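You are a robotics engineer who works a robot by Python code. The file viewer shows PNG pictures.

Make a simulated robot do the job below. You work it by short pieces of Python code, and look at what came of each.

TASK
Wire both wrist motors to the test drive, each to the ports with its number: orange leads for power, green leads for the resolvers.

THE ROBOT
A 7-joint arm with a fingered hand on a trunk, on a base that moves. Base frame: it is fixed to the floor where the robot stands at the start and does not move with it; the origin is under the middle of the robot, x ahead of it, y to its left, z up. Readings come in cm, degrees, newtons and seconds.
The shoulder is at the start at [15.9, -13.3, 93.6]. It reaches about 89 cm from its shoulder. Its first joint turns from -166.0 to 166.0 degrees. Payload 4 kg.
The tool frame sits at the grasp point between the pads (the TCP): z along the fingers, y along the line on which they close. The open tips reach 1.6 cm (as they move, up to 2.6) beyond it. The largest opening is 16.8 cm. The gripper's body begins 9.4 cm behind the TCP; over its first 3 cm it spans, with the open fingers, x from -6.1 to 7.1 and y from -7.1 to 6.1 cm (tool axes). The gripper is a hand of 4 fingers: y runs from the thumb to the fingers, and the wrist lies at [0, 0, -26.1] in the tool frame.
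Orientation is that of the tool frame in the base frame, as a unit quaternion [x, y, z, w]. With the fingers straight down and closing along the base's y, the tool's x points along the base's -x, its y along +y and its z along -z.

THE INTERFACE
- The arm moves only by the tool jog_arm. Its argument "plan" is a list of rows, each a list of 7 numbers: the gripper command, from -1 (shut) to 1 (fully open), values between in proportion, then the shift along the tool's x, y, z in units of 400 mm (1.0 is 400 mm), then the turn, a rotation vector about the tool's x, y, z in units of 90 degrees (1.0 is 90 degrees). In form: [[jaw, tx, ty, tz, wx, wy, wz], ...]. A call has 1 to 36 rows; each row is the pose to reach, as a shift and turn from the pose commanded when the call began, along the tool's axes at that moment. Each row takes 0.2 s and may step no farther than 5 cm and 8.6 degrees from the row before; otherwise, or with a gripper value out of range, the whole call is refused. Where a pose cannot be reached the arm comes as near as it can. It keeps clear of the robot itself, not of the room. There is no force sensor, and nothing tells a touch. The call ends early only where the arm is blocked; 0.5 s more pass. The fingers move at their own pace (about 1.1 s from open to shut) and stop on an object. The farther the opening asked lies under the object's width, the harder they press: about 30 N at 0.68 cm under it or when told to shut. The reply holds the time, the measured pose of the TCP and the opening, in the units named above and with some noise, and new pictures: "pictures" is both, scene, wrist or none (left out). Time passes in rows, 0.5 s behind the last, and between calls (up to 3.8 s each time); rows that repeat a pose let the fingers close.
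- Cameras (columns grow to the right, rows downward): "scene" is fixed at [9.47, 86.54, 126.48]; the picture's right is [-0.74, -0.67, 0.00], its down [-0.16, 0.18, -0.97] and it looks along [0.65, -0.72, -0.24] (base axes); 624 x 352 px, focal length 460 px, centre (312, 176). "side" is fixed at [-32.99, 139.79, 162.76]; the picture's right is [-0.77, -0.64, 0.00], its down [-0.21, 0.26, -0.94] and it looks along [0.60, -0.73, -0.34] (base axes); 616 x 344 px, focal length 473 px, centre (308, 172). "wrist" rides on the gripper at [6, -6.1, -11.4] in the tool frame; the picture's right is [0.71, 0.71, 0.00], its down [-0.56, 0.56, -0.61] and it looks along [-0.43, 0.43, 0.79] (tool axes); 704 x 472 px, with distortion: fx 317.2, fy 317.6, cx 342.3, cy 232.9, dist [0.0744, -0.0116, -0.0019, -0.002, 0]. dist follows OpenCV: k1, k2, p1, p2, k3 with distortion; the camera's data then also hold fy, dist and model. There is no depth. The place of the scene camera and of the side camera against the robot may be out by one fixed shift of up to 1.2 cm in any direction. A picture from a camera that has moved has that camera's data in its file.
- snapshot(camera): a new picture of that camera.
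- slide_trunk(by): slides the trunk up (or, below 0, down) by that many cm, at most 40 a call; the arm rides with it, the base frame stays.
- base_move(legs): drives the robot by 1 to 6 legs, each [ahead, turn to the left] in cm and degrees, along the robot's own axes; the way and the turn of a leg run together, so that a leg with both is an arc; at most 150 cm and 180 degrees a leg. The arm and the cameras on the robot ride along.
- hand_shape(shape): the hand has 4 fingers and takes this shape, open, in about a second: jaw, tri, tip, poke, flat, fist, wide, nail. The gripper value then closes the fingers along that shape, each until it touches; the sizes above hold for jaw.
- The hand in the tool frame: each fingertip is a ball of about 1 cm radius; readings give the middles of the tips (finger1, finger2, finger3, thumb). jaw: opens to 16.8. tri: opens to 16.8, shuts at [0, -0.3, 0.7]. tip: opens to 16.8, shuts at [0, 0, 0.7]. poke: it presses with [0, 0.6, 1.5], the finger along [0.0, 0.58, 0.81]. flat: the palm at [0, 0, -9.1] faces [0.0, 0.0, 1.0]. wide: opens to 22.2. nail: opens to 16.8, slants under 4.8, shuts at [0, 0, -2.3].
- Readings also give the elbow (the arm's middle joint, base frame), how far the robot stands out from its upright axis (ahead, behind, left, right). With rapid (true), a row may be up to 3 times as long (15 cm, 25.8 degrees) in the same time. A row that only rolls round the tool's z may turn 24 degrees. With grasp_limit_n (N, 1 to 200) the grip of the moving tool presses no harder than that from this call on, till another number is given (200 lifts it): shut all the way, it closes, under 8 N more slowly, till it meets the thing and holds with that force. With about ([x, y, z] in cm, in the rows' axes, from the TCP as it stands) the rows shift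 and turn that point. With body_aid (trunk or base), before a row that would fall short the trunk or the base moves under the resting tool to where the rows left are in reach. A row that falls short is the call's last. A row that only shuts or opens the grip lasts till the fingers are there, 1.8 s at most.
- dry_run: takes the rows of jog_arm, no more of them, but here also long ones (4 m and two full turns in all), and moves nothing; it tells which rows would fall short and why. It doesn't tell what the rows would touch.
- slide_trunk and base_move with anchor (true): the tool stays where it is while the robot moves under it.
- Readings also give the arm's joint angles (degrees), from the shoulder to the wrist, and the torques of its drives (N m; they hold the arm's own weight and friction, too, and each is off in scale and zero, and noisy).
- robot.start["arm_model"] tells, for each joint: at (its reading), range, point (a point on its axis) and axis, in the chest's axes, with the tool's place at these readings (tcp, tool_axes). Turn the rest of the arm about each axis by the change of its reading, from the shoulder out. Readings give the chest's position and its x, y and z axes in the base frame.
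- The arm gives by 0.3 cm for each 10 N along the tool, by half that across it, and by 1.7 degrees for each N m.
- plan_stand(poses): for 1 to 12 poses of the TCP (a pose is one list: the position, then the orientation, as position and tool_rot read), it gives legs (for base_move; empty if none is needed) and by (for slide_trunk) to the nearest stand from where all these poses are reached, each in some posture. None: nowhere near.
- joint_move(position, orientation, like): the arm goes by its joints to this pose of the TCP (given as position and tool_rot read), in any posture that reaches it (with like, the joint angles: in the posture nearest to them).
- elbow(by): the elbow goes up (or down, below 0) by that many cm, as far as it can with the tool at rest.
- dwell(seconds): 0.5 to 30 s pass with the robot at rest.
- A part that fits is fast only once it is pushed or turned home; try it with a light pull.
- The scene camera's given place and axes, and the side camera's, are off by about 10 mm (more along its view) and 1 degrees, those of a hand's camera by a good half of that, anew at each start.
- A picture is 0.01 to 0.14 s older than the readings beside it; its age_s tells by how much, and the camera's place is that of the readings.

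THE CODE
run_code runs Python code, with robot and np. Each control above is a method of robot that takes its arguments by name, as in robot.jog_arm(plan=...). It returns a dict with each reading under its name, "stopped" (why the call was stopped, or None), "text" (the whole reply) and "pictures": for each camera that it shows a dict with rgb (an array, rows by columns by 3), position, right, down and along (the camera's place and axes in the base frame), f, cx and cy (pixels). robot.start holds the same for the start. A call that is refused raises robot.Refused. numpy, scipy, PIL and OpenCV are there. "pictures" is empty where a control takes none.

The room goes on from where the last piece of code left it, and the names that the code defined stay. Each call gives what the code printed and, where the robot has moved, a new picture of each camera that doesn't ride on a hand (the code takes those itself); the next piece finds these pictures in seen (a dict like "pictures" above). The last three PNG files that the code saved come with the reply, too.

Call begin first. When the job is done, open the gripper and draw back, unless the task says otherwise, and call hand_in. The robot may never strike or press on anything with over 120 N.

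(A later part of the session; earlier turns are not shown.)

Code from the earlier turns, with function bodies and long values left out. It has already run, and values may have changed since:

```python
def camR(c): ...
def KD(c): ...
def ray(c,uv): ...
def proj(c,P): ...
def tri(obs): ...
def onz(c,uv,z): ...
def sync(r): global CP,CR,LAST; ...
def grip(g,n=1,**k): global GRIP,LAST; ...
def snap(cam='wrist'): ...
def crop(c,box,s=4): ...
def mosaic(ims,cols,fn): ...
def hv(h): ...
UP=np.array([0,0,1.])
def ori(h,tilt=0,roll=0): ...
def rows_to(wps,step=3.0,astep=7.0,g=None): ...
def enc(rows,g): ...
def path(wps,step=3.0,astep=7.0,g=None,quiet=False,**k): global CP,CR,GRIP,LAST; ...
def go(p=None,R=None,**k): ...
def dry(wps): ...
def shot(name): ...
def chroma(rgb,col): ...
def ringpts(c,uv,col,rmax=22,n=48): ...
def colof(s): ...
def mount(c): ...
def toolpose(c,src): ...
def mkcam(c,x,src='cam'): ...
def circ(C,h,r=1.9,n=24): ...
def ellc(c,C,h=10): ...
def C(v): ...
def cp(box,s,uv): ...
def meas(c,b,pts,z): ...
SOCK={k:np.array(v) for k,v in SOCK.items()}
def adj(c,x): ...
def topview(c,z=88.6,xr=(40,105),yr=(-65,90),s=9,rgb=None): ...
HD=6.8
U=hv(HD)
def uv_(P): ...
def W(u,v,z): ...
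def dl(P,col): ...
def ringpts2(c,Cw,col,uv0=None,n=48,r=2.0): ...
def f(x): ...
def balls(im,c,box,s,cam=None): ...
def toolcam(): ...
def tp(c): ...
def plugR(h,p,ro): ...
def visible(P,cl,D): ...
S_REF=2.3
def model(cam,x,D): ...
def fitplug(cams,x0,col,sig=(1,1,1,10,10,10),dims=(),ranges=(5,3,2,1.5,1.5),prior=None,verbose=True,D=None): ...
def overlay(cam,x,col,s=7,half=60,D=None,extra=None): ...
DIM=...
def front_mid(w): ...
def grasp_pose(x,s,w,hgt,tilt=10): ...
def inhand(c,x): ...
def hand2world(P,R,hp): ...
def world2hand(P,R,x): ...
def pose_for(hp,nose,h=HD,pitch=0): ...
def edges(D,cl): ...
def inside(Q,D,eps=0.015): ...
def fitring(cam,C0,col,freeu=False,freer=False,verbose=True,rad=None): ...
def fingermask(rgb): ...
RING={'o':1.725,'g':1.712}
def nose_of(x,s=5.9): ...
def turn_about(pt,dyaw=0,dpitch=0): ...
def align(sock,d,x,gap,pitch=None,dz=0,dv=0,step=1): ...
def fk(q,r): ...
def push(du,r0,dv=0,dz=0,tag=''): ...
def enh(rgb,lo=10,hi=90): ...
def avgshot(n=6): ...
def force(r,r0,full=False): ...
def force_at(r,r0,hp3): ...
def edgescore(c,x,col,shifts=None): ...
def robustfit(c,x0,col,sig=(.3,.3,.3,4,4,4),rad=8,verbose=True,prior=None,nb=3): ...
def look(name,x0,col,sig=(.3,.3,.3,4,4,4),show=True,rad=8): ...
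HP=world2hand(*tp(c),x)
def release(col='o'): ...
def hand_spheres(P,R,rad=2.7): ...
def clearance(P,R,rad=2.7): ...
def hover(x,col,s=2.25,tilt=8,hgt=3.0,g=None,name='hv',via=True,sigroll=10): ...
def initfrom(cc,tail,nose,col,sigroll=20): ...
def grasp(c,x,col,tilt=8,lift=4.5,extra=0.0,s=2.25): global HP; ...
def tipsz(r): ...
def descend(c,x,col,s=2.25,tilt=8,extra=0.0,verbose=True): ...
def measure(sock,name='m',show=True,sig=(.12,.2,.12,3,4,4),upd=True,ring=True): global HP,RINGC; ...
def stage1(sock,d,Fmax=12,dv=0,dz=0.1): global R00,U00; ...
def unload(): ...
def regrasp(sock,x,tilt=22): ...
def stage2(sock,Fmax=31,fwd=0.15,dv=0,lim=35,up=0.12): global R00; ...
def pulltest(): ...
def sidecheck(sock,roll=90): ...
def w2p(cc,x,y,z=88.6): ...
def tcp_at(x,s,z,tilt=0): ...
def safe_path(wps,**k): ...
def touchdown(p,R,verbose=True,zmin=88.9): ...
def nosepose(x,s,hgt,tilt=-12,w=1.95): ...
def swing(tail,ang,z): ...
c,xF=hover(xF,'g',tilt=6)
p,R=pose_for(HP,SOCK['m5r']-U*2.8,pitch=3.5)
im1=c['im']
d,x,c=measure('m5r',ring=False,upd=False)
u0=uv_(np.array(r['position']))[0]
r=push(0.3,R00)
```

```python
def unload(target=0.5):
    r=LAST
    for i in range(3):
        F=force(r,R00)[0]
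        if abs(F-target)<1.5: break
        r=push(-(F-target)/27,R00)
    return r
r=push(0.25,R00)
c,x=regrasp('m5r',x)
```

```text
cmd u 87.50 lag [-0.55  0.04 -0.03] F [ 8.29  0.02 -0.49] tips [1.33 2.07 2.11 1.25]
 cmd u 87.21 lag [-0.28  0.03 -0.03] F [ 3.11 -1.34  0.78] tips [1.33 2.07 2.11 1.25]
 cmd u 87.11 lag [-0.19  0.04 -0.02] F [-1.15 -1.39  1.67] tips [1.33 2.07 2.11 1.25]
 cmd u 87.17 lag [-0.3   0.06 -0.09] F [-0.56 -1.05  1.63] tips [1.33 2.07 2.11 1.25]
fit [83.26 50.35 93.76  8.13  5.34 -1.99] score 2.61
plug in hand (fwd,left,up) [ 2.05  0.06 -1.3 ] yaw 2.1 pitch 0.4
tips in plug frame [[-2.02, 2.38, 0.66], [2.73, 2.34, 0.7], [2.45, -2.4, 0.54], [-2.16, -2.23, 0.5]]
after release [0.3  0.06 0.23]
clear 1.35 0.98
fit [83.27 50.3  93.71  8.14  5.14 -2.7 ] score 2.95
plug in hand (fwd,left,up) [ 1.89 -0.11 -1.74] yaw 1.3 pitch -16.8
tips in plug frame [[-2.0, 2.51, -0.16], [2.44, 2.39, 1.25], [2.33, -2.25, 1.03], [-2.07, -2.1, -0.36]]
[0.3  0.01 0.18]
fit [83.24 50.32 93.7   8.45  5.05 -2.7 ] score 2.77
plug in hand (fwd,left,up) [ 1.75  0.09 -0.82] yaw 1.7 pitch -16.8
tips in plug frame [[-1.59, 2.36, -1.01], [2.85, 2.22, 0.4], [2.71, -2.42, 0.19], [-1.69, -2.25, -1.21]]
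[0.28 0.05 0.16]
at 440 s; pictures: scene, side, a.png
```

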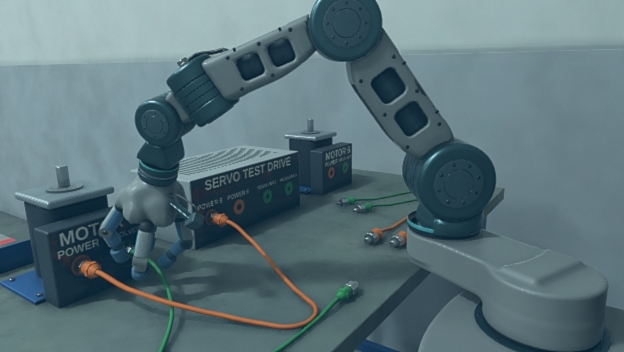

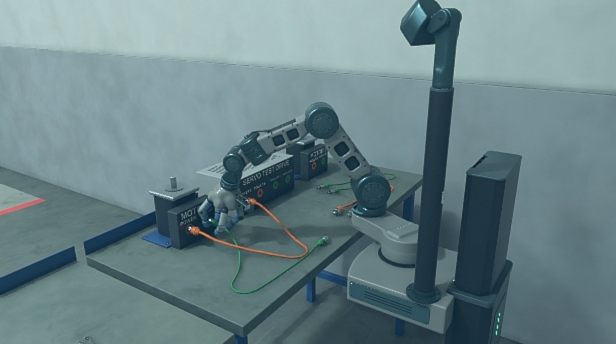

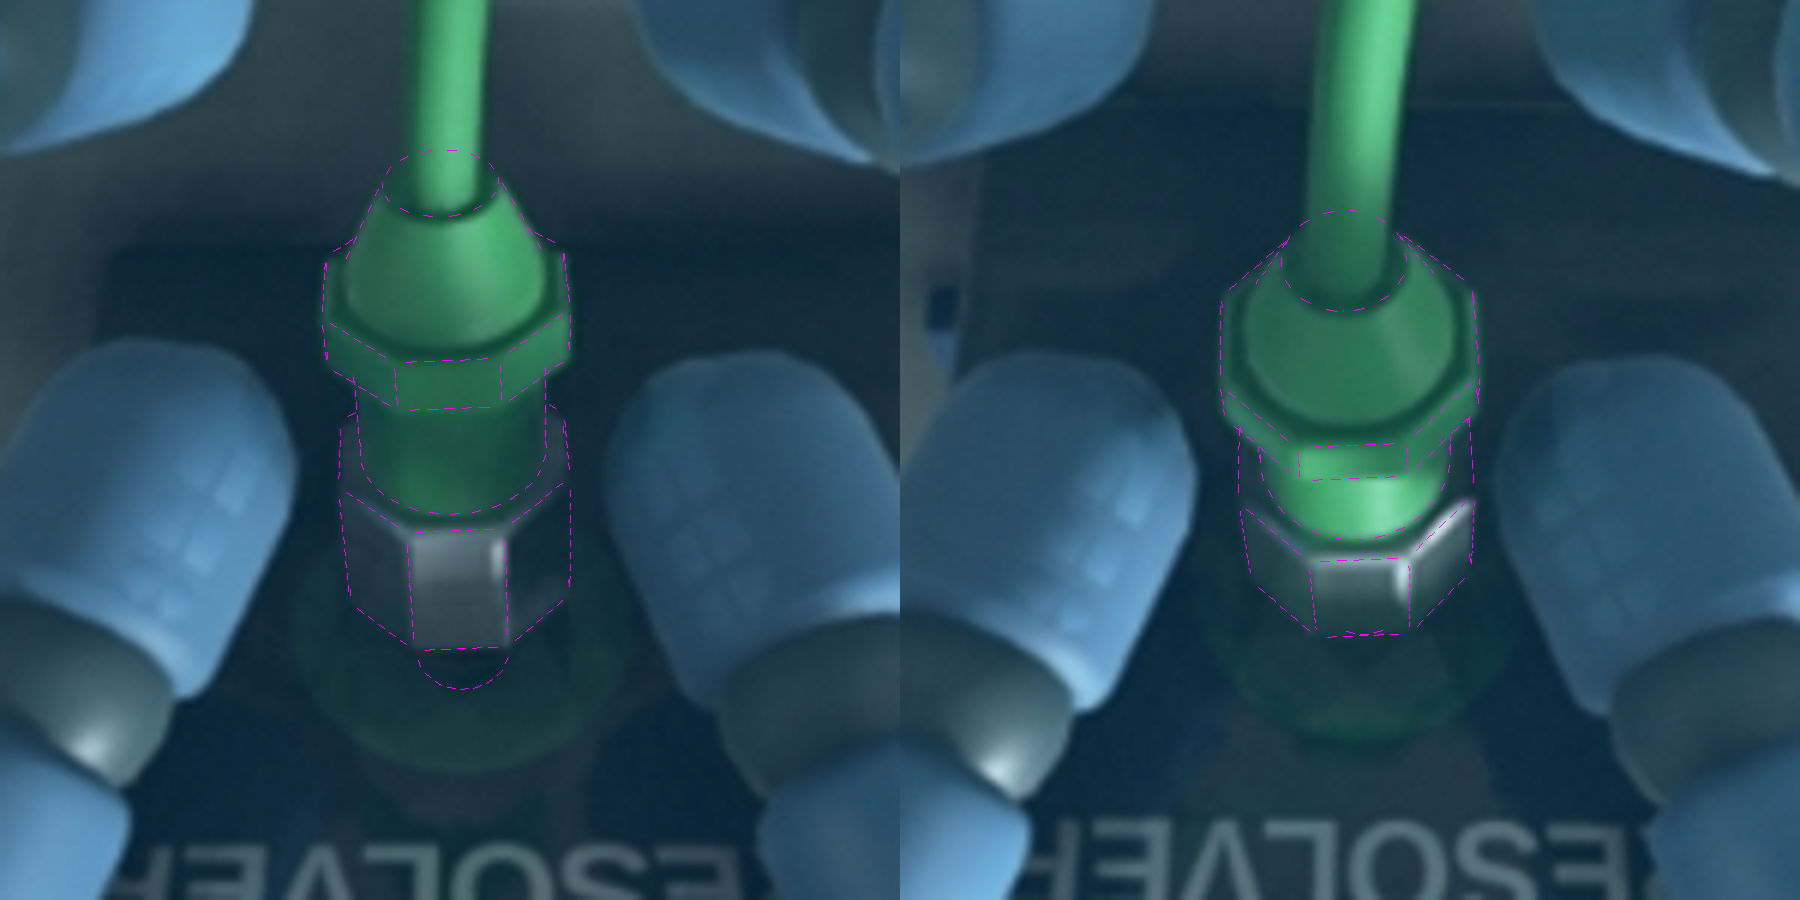

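```python
def stage2(sock,Fmax=31,fwd=0.1,dv=0,lim=35,up=0.15):
    global R00
    col=colof(sock)
    R00=go(CP+W(fwd,dv,0),quiet=True)
    r=grip({'o':-0.62,'g':-0.67}[col],2,grasp_limit_n=8); print(r['finger_gap'],r['fingertips'],force(r,R00))
    u0=uv_(np.array(R00['position']))[0]
    r=push(0.25,R00,dz=up)
    r=grip({'o':-0.75,'g':-0.8}[col],2,grasp_limit_n=lim); print(r['finger_gap'],r['fingertips'],force(r,R00))
    for i in range(15):
        r=push(0.2,R00); F=force(r,R00); print('      moved %.2f'%(uv_(np.array(r['position']))[0]-u0))
        if F[0]>Fmax: break
    return r
r=stage2('m5r',dv=0.07)
```

```text
2.92 [[2.17, -0.03, 0.58], [0.02, 2.38, 0.76], [-2.42, -0.01, 0.74], [0.07, -2.34, 0.62]] [-0.8  -0.14  0.24]
 cmd u 87.18 lag [-0.17  0.06 -0.02] F [ 1.5   0.41 -0.24] tips [2.4  2.38 2.42 2.24]
2.53 [[1.41, -0.02, 0.31], [0.06, 2.0, 0.49], [-1.99, -0.03, 0.49], [0.09, -1.41, 0.37]] [-2.59 -0.67 -1.12]
 cmd u 87.38 lag [-0.13  0.2   0.14] F [ 2.    0.02 -2.44] tips [1.41 2.   1.99 1.41]
      moved 0.45
 cmd u 87.58 lag [-0.36  0.16  0.12] F [ 4.25  0.29 -2.71] tips [1.41 2.   1.99 1.41]
      moved 0.42
 cmd u 87.78 lag [-0.46  0.16  0.08] F [ 8.16  0.76 -3.56] tips [1.41 2.   1.99 1.41]
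      moved 0.52
 cmd u 87.98 lag [-0.65  0.2   0.04] F [12.16  1.64 -4.28] tips [1.41 2.   1.99 1.41]
      moved 0.53
 cmd u 88.18 lag [-0.59  0.04 -0.08] F [16.1   2.25 -4.88] tips [1.41 2.   1.99 1.41]
      moved 0.79
 cmd u 88.38 lag [-0.93  0.13  0.21] F [20.48  2.95 -5.68] tips [1.41 2.   1.99 1.41]
      moved 0.65
 cmd u 88.58 lag [-0.71  0.08  0.02] F [14.87  2.1  -4.36] tips [1.41 2.   1.99 1.41]
      moved 1.07
 cmd u 88.78 lag [-0.9   0.09  0.03] F [20.21  3.48 -5.87] tips [1.41 2.   1.99 1.41]
      moved 1.08
 cmd u 88.98 lag [-1.08  0.1   0.04] F [24.24  4.06 -6.8 ] tips [1.41 2.   1.99 1.41]
      moved 1.09
 cmd u 89.18 lag [-1.27  0.11  0.05] F [28.62  4.79 -7.94] tips [1.41 2.   1.99 1.41]
      moved 1.11
 cmd u 89.38 lag [-1.34  0.14  0.22] F [37.58  5.84 -9.45] tips [1.41 2.   1.99 1.41]
      moved 1.24
at 448 s; pictures: scene, side
```

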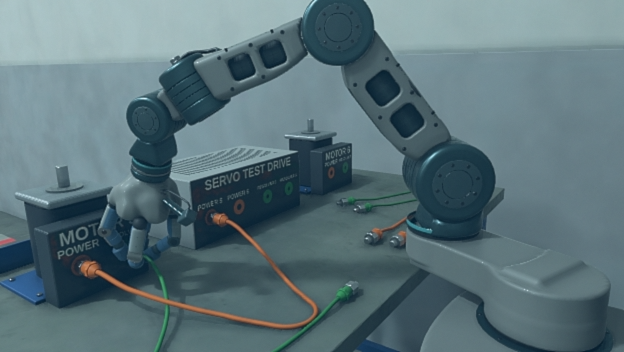

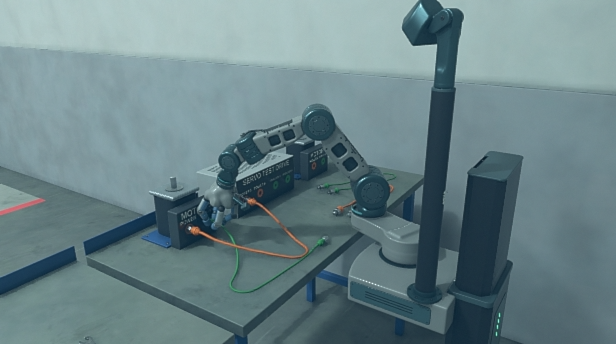

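```python
def sidecheck(sock,roll=90):
    col=colof(sock); s=uv_(SOCK[sock]); grip(0.1)
    p,R=W(84.3,s[1]+(2.2 if roll>0 else -2.2),100.5),ori(HD,15,roll); print('clear',clearance(p,R,5.6))
    safe_path([(p,R)],step=1.8,quiet=True)
    xh=np.r_[SOCK[sock]-U*(4.55-S_REF),HD,0,0]
    c,x=look('side_'+sock,xh,col,show=False); print('SEAT',sock,uv_(nose_of(x)-SOCK[sock]),x[3:])
    cc=C(c); cc['rgb']=enh(cc['rgb'],10,180)
    overlay(cc,x,col,s=7,half=60,extra=[circ(SOCK[sock],HD,RING[col],49)]).save('a.png')
pulltest(); release('g'); sidecheck('m5r')
safe_path([(W(76,38,108),ori(HD,5,45)),(W(66,28,108),ori(-50,0))],step=2)
c=shot('o1'); topview(C(c),z=88.7,xr=(40,80),yr=(10,60),s=24).save('b.png')
```

```text
cmd u 88.01 lag [-0.09  0.06  0.16] F [ 0.09 -0.08 -0.85] tips [1.41 2.   1.99 1.41]
 cmd u 87.81 lag [0.1  0.06 0.15] F [-4.05 -0.74 -0.43] tips [1.41 2.   1.99 1.41]
 cmd u 87.66 lag [0.23 0.04 0.13] F [-11.69  -2.42   0.69] tips [1.41 2.   1.99 1.41]
pull moved -0.03
 cmd u 88.01 lag [-0.11  0.04  0.12] F [-2.92 -0.28 -1.32] tips [1.41 2.   1.99 1.41]
clear 2.5
fit [84.18 50.6  94.02  7.45  3.1  -0.71] score 2.93
plug in hand (fwd,left,up) [ 2.22  3.56 -7.63] yaw 90.7 pitch -11.7
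tips in plug frame [[1.24, 6.03, 6.89], [1.12, -1.73, 6.8], [-6.46, -1.56, 5.29], [-6.43, 6.32, 5.34]]
SEAT m5r [1.25 0.15 0.36] [ 7.45  3.1  -0.71]
at [ 62.06  35.69 108.17] err [-0.16  0.07  0.17] [-0.24  0.09 -0.11] gap 9.14 q [34.2, -64.8, -8.2, 107.5, 1.1, 80.8, 40.6]
at 462 s; pictures: scene, side, a.png, b.png
```

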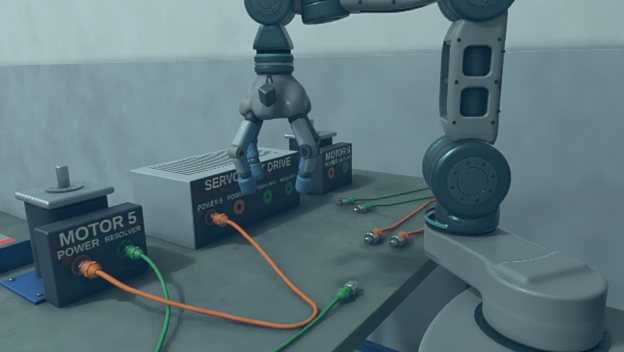

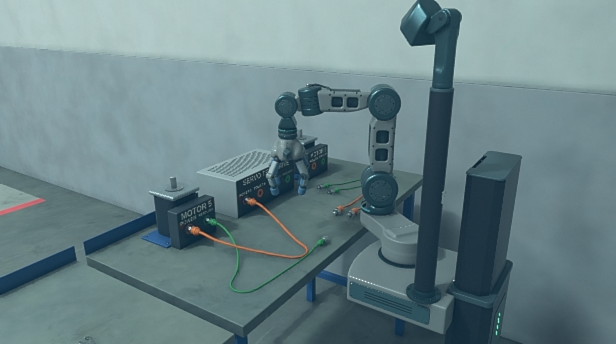

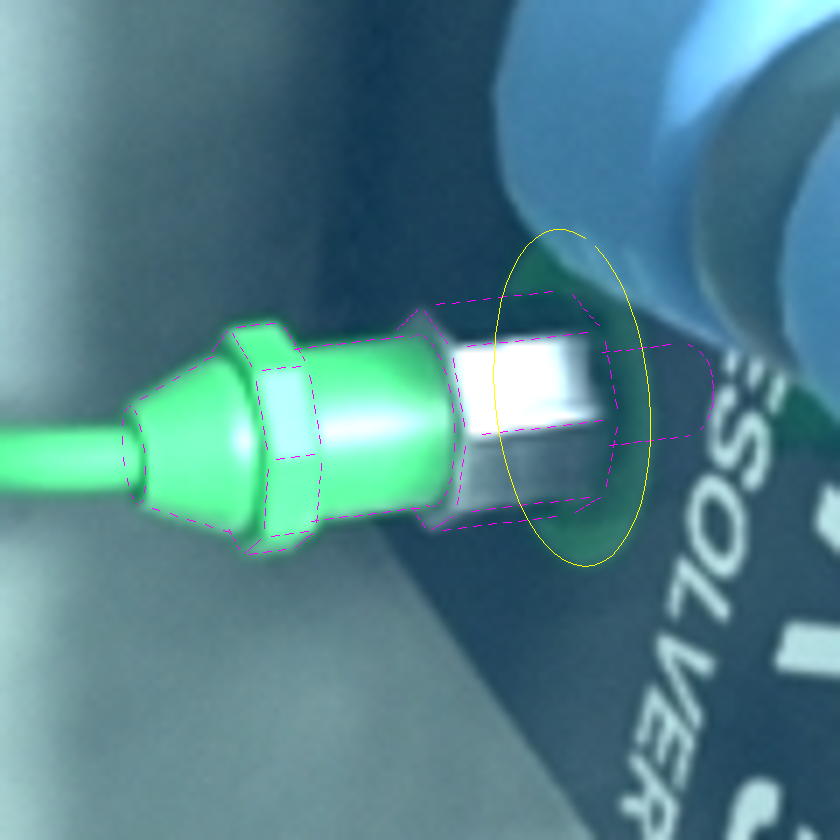

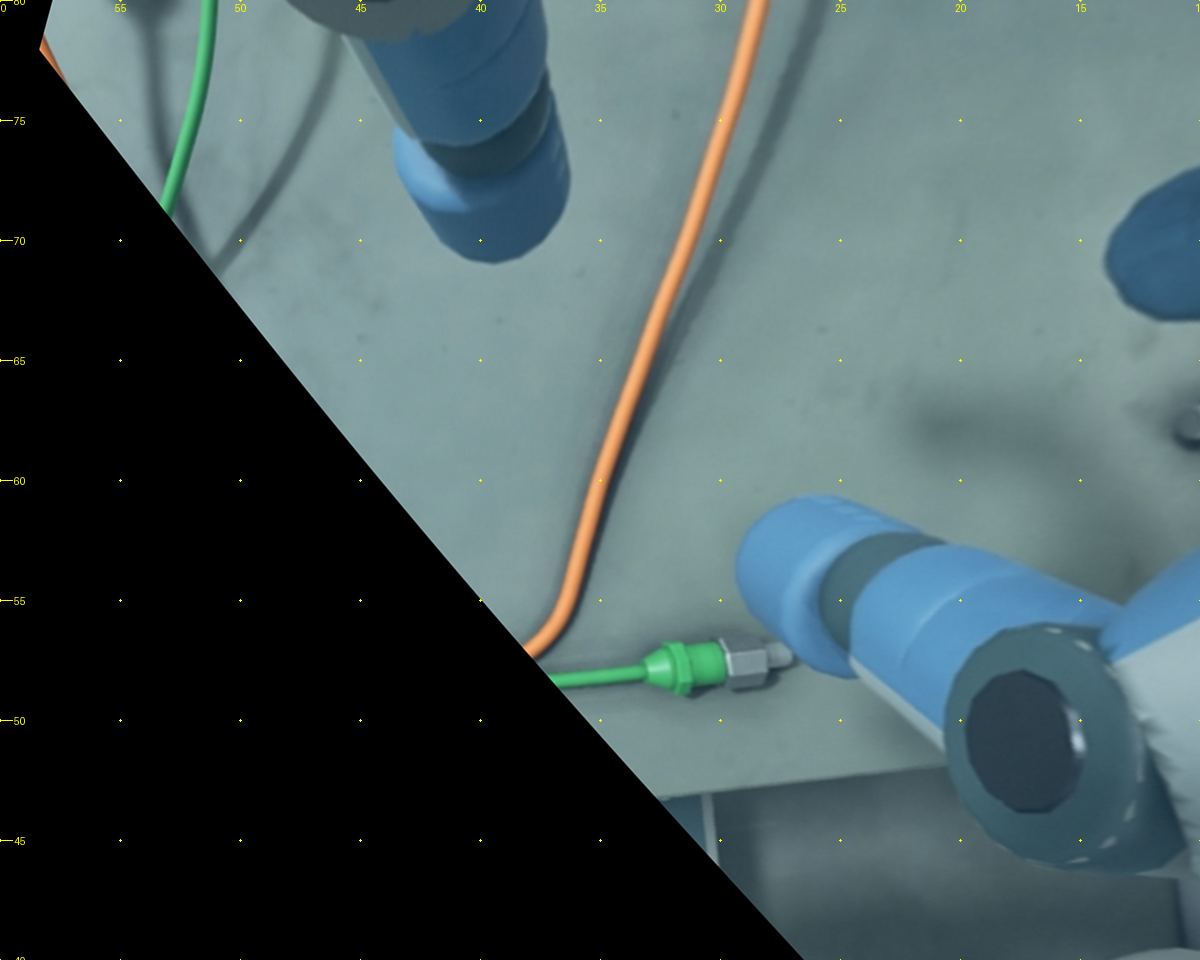

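```python
cc=C('o1'); xN=initfrom(cc,w2p(cc,52.1,33.2,88.7),w2p(cc,52.7,27,88.7),'g')
grip(-0.47)
r=robot.base_move(legs=[[-14,0]]); sync(r); print(r['position'],r['robot x, y, heading'],r['stopped'])
p,R=tcp_at(xN,3.95,93.5)
safe_path([(np.r_[p[:2],103],R),(p,R)],step=2)
c,xN=look('o2',xN,'g',sig=(.4,.4,.1,5,2,10),rad=14); print(uv_(xN))
def nosegrip(c,x,col):
    off=tp(c)[0]-CP
    p,R=tcp_at(x,{'g':3.95,'o':4.1}[col],89.6+0.68)
    touchdown(p-off,R,verbose=False)
    c,x=look('ng',x,col,show=False); im1=c['im']
    grip({'o':-0.58,'g':-0.63}[col],1,grasp_limit_n=8); r=grip(-1,3,grasp_limit_n=14); print(r['finger_gap'],r['fingertips'])
    go(CP+UP*0.55,step=.4,quiet=True)
    c=shot('ng2'); mosaic([im1,crop(c,(267,110,417,260),6)],2,'a.png')
    return x
crop(c,(170,30,520,380),3).save('b.png')
```

```text
init [55.63 24.48 88.83] [-82.35   2.29  -1.24] score 2.92
[47.98, 34.18, 108.15] [4.8, 24.58, 6.0] None
at [52.75 29.24 93.44] err [ 0.19 -0.01 -0.06] [-0.15  0.05  0.32] gap 4.39 q [37.3, -56.0, 6.0, 122.5, 0.4, 51.6, 61.5]
fit [ 52.43  30.97  88.96 -82.83   2.19  -0.16] score 3.80
plug in hand (fwd,left,up) [-1.73 -0.11 -4.47] yaw -0.9 pitch 1.9
tips in plug frame [[1.9, 2.28, 3.79], [6.35, 2.39, 3.66], [6.35, -2.05, 3.66], [1.96, -2.2, 3.75]]
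[55.73 24.55 88.96]
at 467 s; pictures: scene, side, a.png, b.png
```

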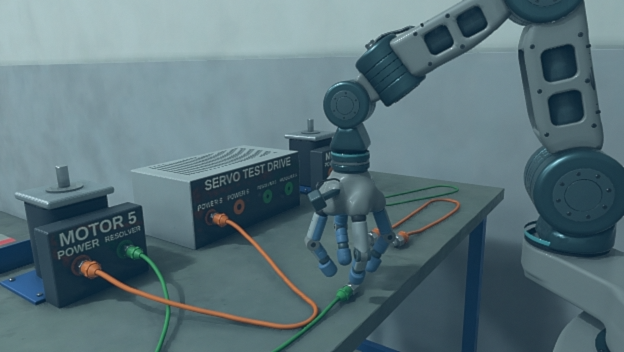

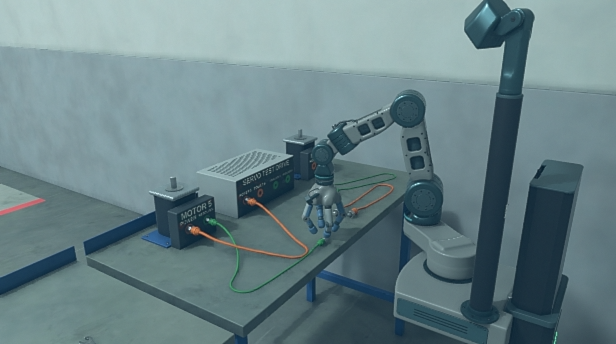

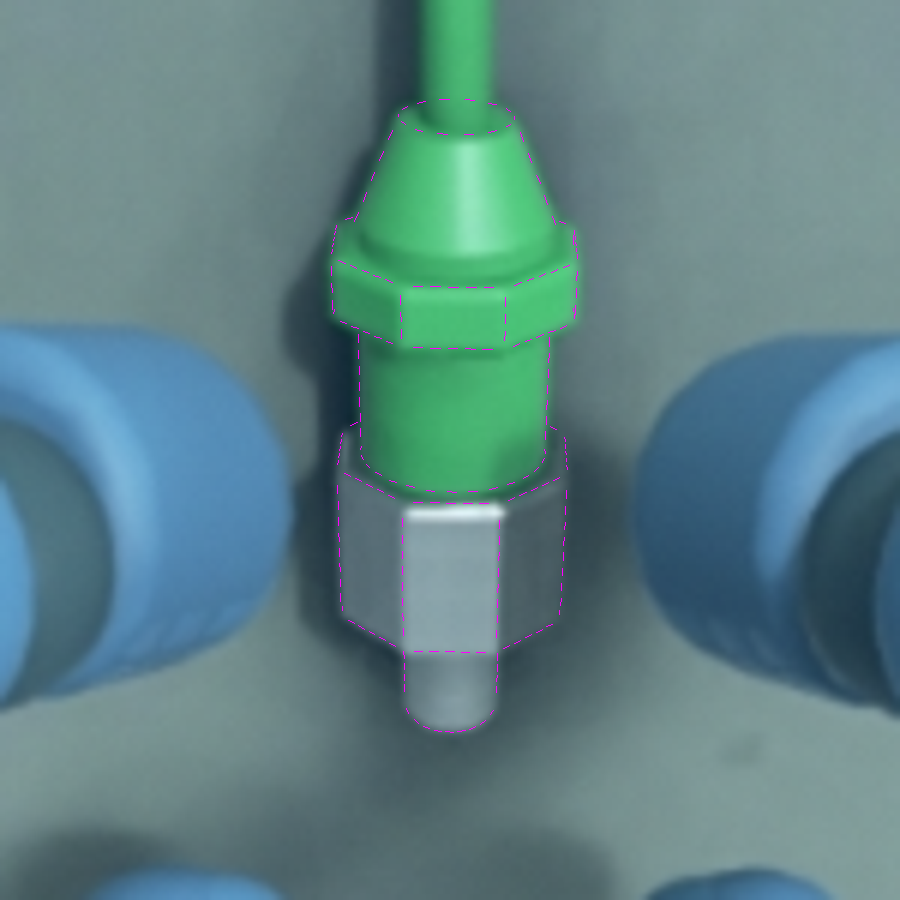

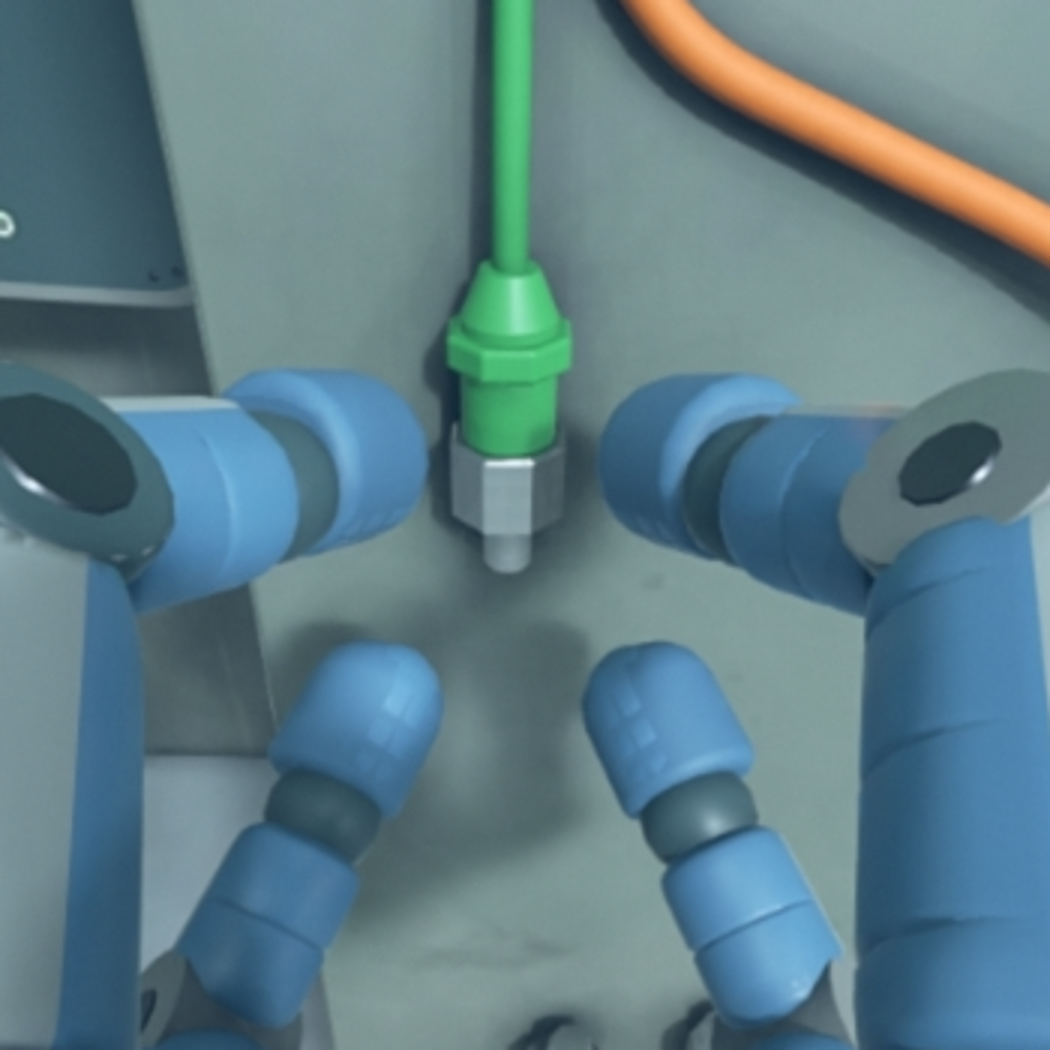

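```python
xN=nosegrip(c,xN,'g'); zc=CP[2]-0.1
safe_path([(W(56,14,zc),ori(-83,0)),(W(60,11,zc),ori(-70,0))],step=1,astep=4)
im1=crop(snap('side'),(170,180,370,300),4.5)
safe_path([(W(69,9,zc),ori(-55,0))],step=1,astep=4)
mosaic([im1,crop(snap('side'),(170,180,370,300),4.5)],2,'b.png')
```

```text
fit [ 52.44  31.1   89.04 -82.81   1.71  -0.29] score 3.77
plug in hand (fwd,left,up) [-1.68 -0.03 -0.76] yaw -0.3 pitch 1.6
tips in plug frame [[1.75, 2.22, 0.09], [6.2, 2.28, -0.01], [6.16, -2.15, -0.02], [1.76, -2.26, 0.04]]
3.23 [[2.21, -0.06, 0.47], [-0.05, 1.82, 0.42], [-1.77, -0.05, 0.43], [-0.02, -2.17, 0.47]]
at [58.57 18.12 90.12] err [ 0.29  0.09 -0.08] [0.04 0.16 0.09] gap 3.19 q [48.3, -48.8, 19.5, 111.5, 0.0, 49.0, 31.5]
at [67.71 17.16 90.14] err [ 0.26  0.05 -0.06] [-0.01 -0.16  0.34] gap 3.26 q [42.4, -38.9, 34.2, 88.2, 0.0, 57.4, 12.3]
at 480 s; pictures: scene, side, a.png, b.png
```

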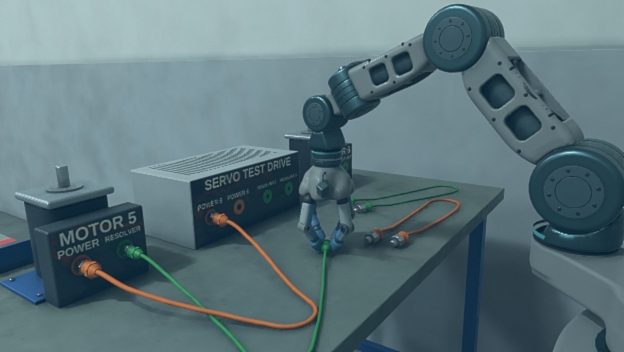

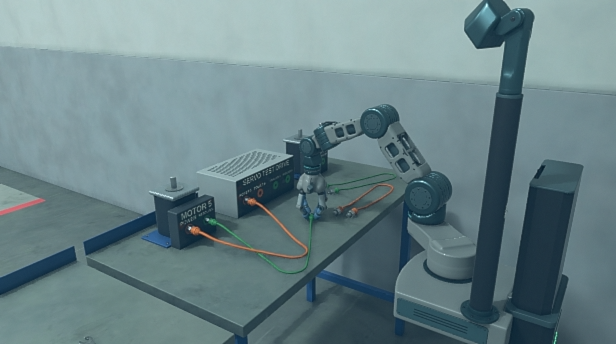

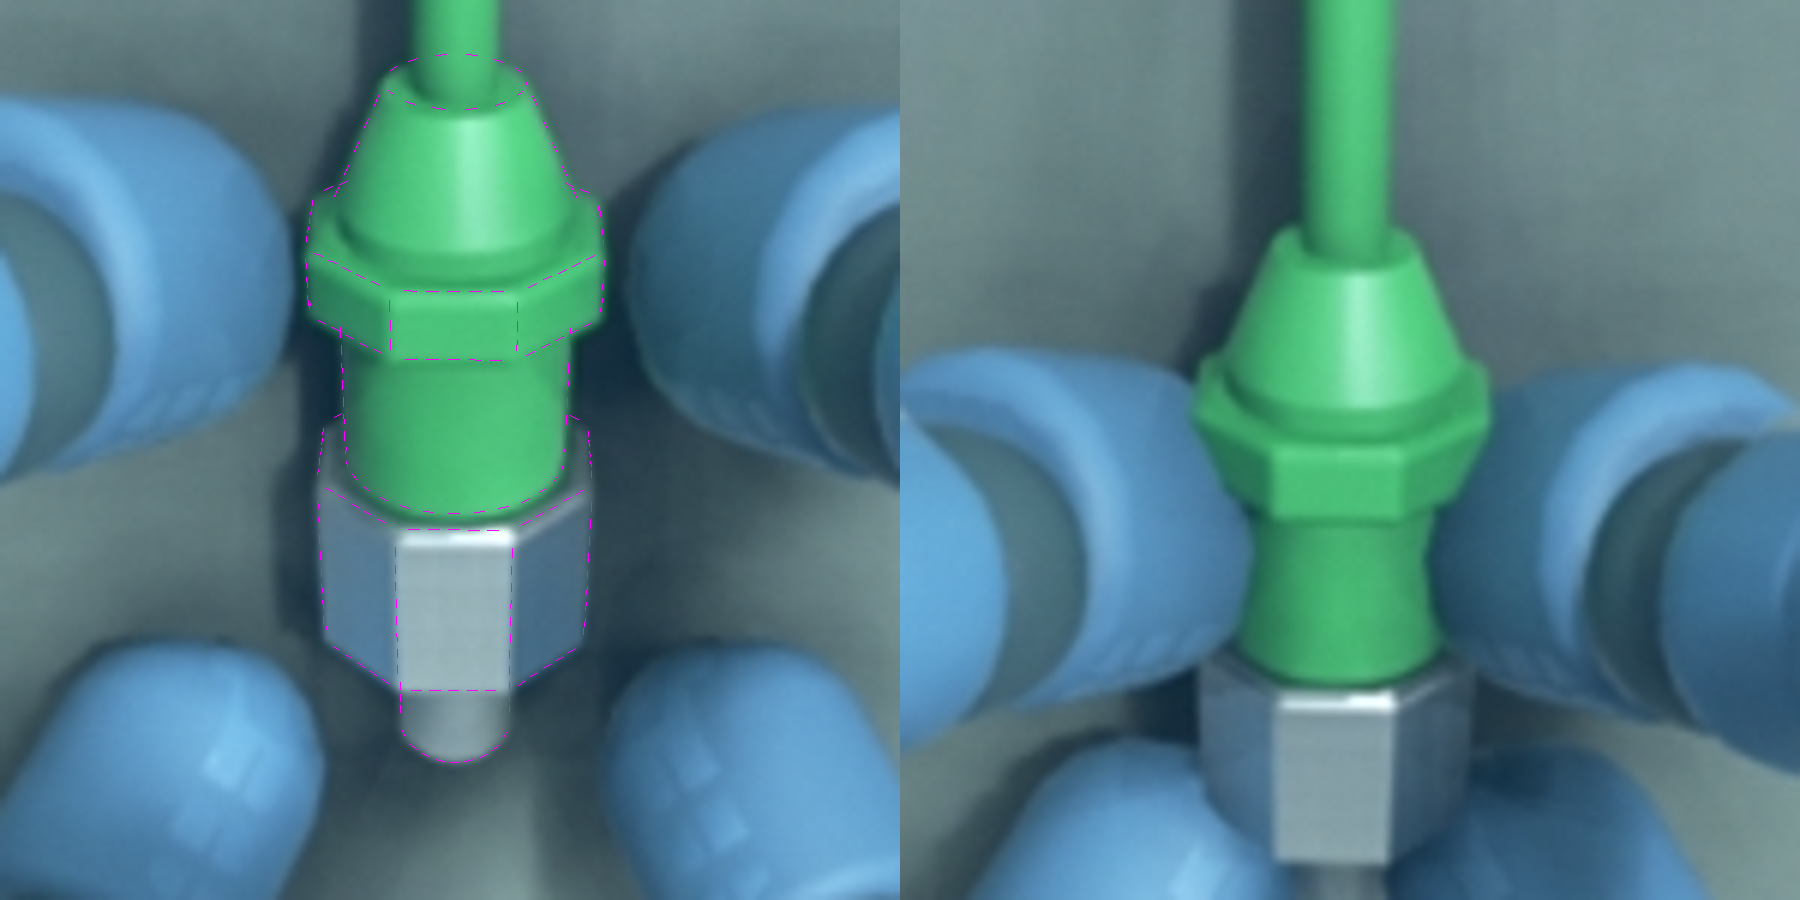

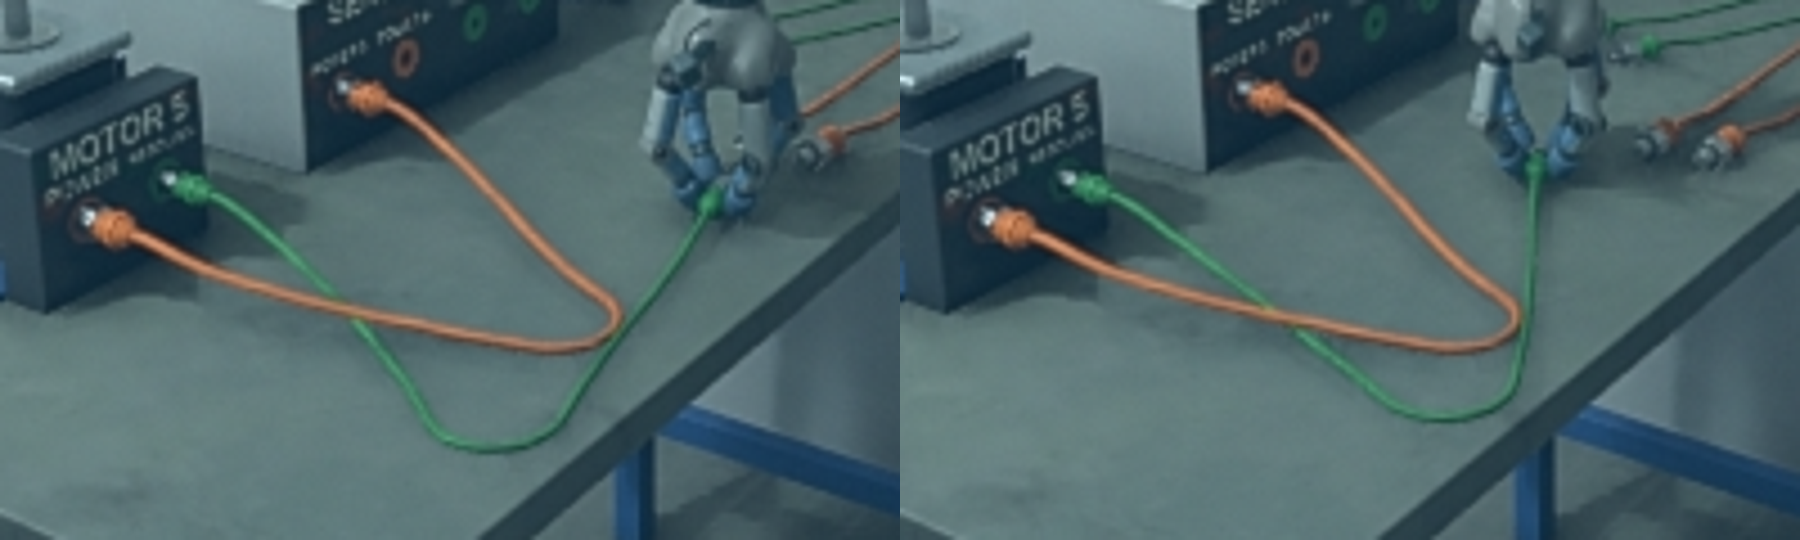

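```python
pk,Rk=CP.copy(),CR
go(CP+UP*0.5,quiet=True)
r=robot.base_move(legs=[[14.5,0]],anchor=True); sync(r); print(r['position'],r['robot x, y, heading'],r['stopped'],r['joint angles'])
r0=go(pk,Rk)
for u_,v_,h_ in [(74,6,-50),(79,3.5,-45)]:
    r=safe_path([(W(u_,v_,zc),ori(h_,0))],step=1,astep=4); print(force(r,r0))
crop(snap('side'),(170,180,370,300),8).save('b.png')
```

```text
[67.45, 17.21, 90.53] [18.87, 26.11, 6.1] None [55.1, -54.6, 11.8, 121.4, 0.0, 47.2, 15.4]
at [67.56 17.16 90.42] err [0.11 0.05 0.22] [0.03 0.32 0.27] gap 3.27 q [55.2, -54.5, 12.3, 121.5, 0.0, 46.5, 15.2]
at [72.97 14.81 90.31] err [0.2  0.09 0.11] [ 0.08  0.08 -0.03] gap 3.23 q [53.4, -47.9, 20.8, 109.0, 0.0, 50.3, 5.5]
[-0.01  0.06  2.16]
at [78.15 12.79 90.27] err [ 0.12 -0.04  0.07] [-0.08  0.24 -0.16] gap 3.25 q [50.3, -41.2, 29.6, 95.2, 0.2, 55.4, -3.0]
[-0.35  0.11  4.45]
at 489 s; pictures: scene, side, b.png
```

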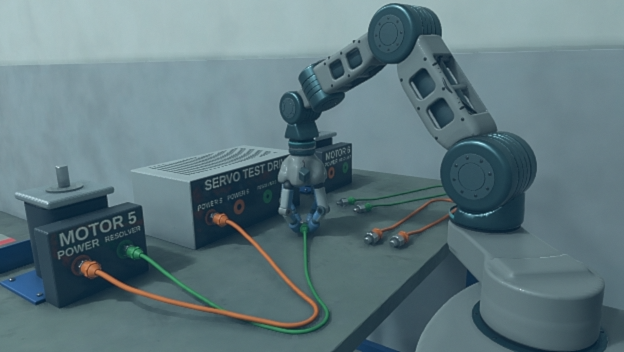

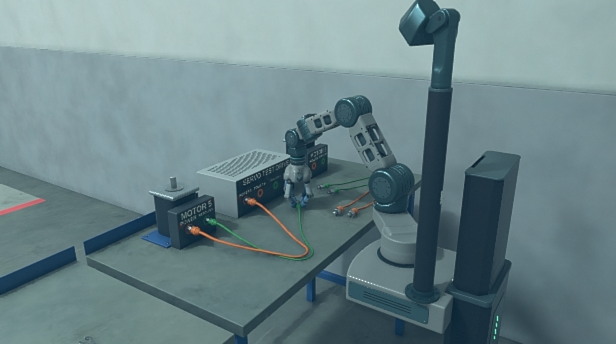

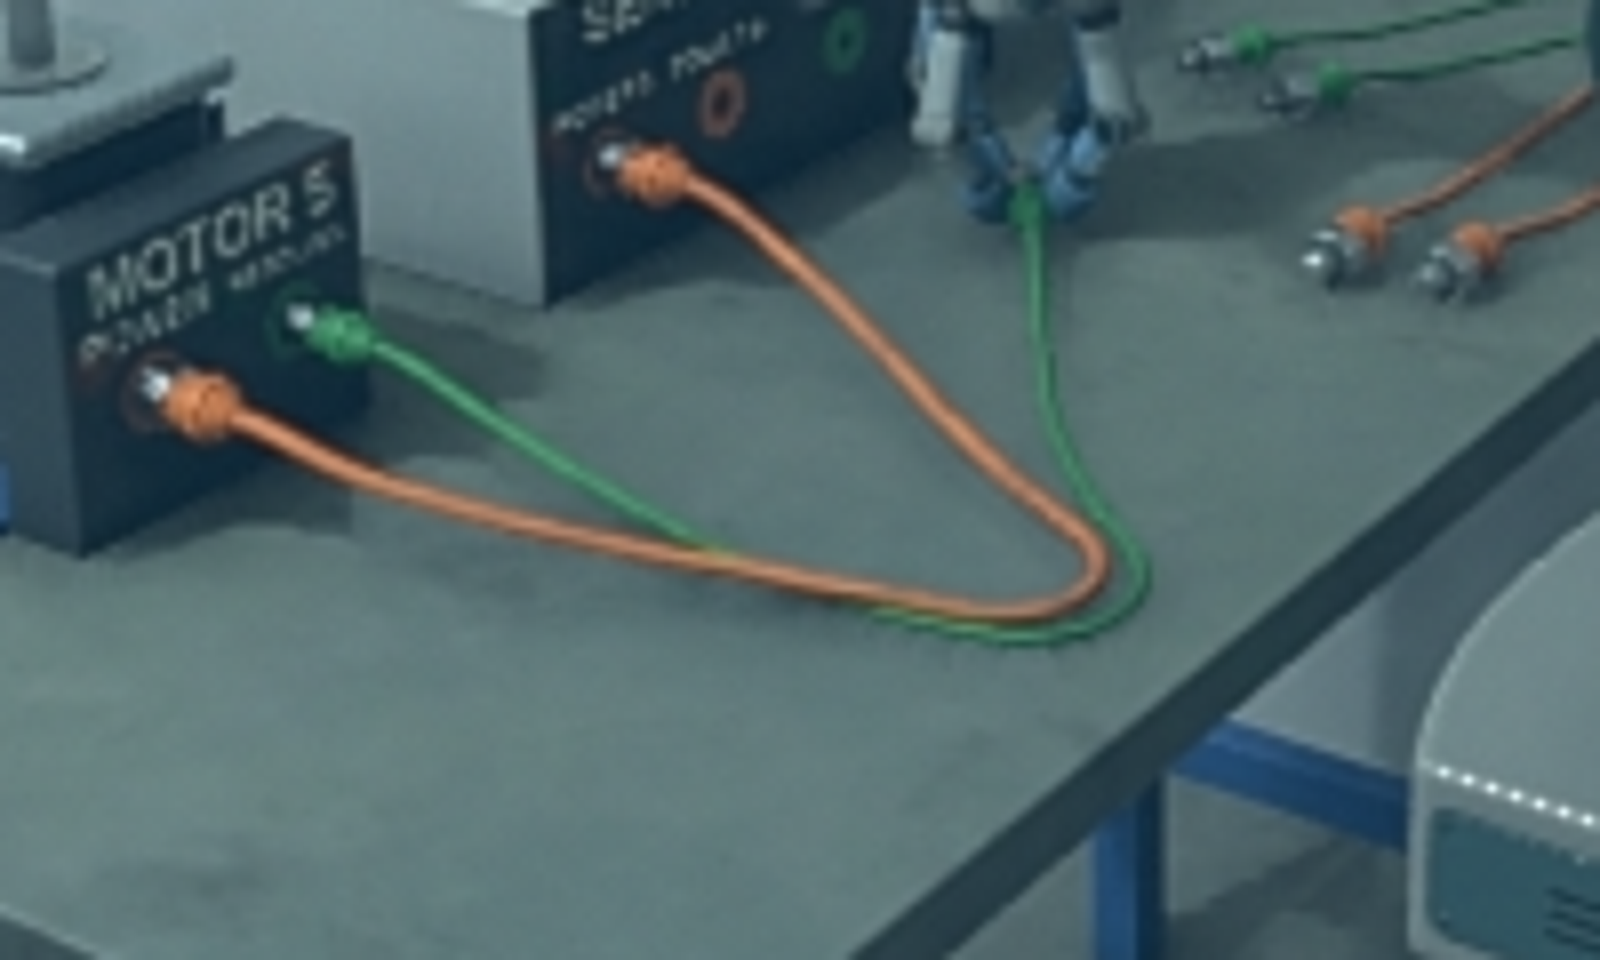

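```python
p,R=W(83.5,-3.5,zc),ori(-45,0); print(clearance(p,R,2.6))
r=safe_path([(p,R)],step=.7,astep=4)
crop(snap('side'),(170,180,370,300),8).save('b.png')
```

```text
1.49
at [83.43  6.38 90.36] err [ 0.1  -0.03  0.16] [-0.08  0.24 -0.16] gap 3.28 q [47.4, -30.0, 41.3, 75.4, 0.3, 63.4, -11.4]
at 492 s; pictures: scene, side, b.png
```

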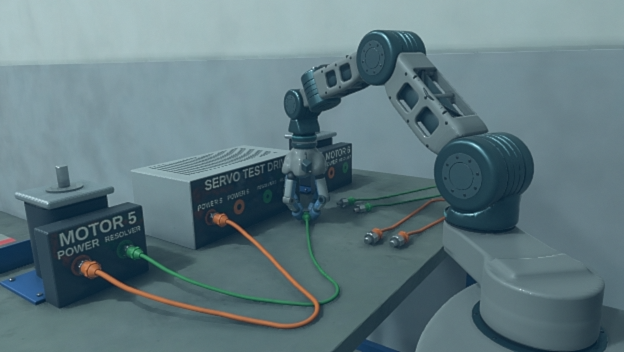

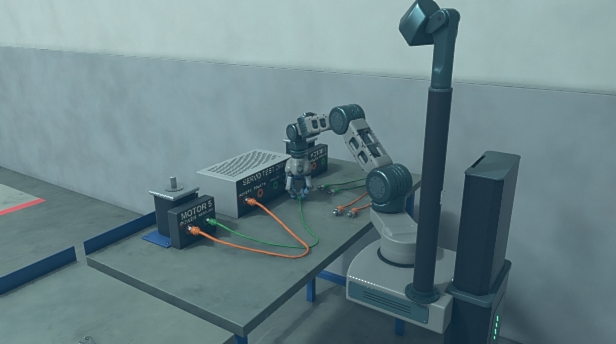

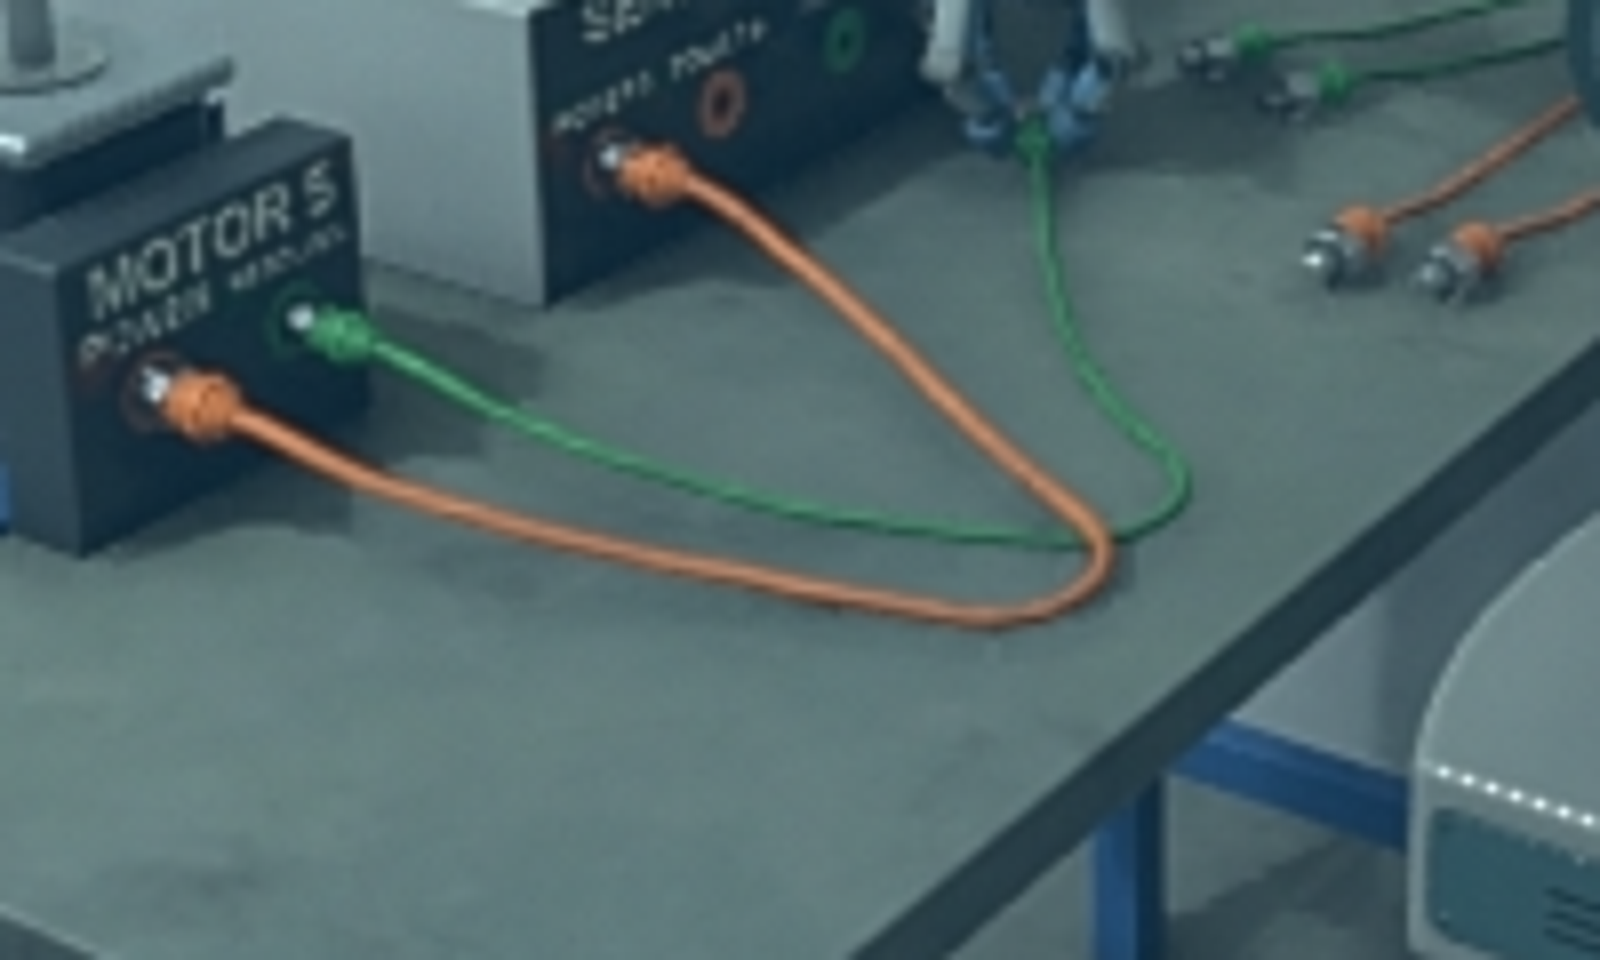

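```python
go(CP+W(-0.3,0.3,-0.5),step=.3,quiet=True)
grip(-0.48,2); go(CP+UP*4+W(-1,1,0),step=1,quiet=True)
xN=np.r_[W(83.2,-3.2,88.95)-hv(-45)*1.65,-45,0,0]
c,xN=look('p1',xN,'g',sig=(.5,.5,.1,6,2,15),rad=20); print(uv_(xN))
c,xN=hover(xN,'g',tilt=7,via=False)
```

```text
fit [ 81.87   8.25  88.91 -46.63   1.49  -1.25] score 3.42
plug in hand (fwd,left,up) [-0.44  0.15 -4.91] yaw -1.6 pitch 1.5
tips in plug frame [[0.6, 1.92, 4.33], [5.01, 2.08, 4.19], [5.11, -2.35, 4.17], [0.72, -2.53, 4.26]]
[82.27 -1.5  88.91]
clear 3.75
fit [ 81.91   8.15  88.96 -46.6    1.39  -1.09] score 3.63
plug in hand (fwd,left,up) [ 1.47 -0.32 -3.83] yaw -0.0 pitch -5.8
tips in plug frame [[-1.68, 2.46, 2.83], [2.72, 2.49, 3.26], [2.69, -1.94, 3.23], [-1.68, -1.99, 2.76]]
[82.3  -1.6  88.96] [51.6, -43.3, 28.9, 92.0, 8.6, 53.6, -7.7]
at 498 s; pictures: scene, side, a.png
```

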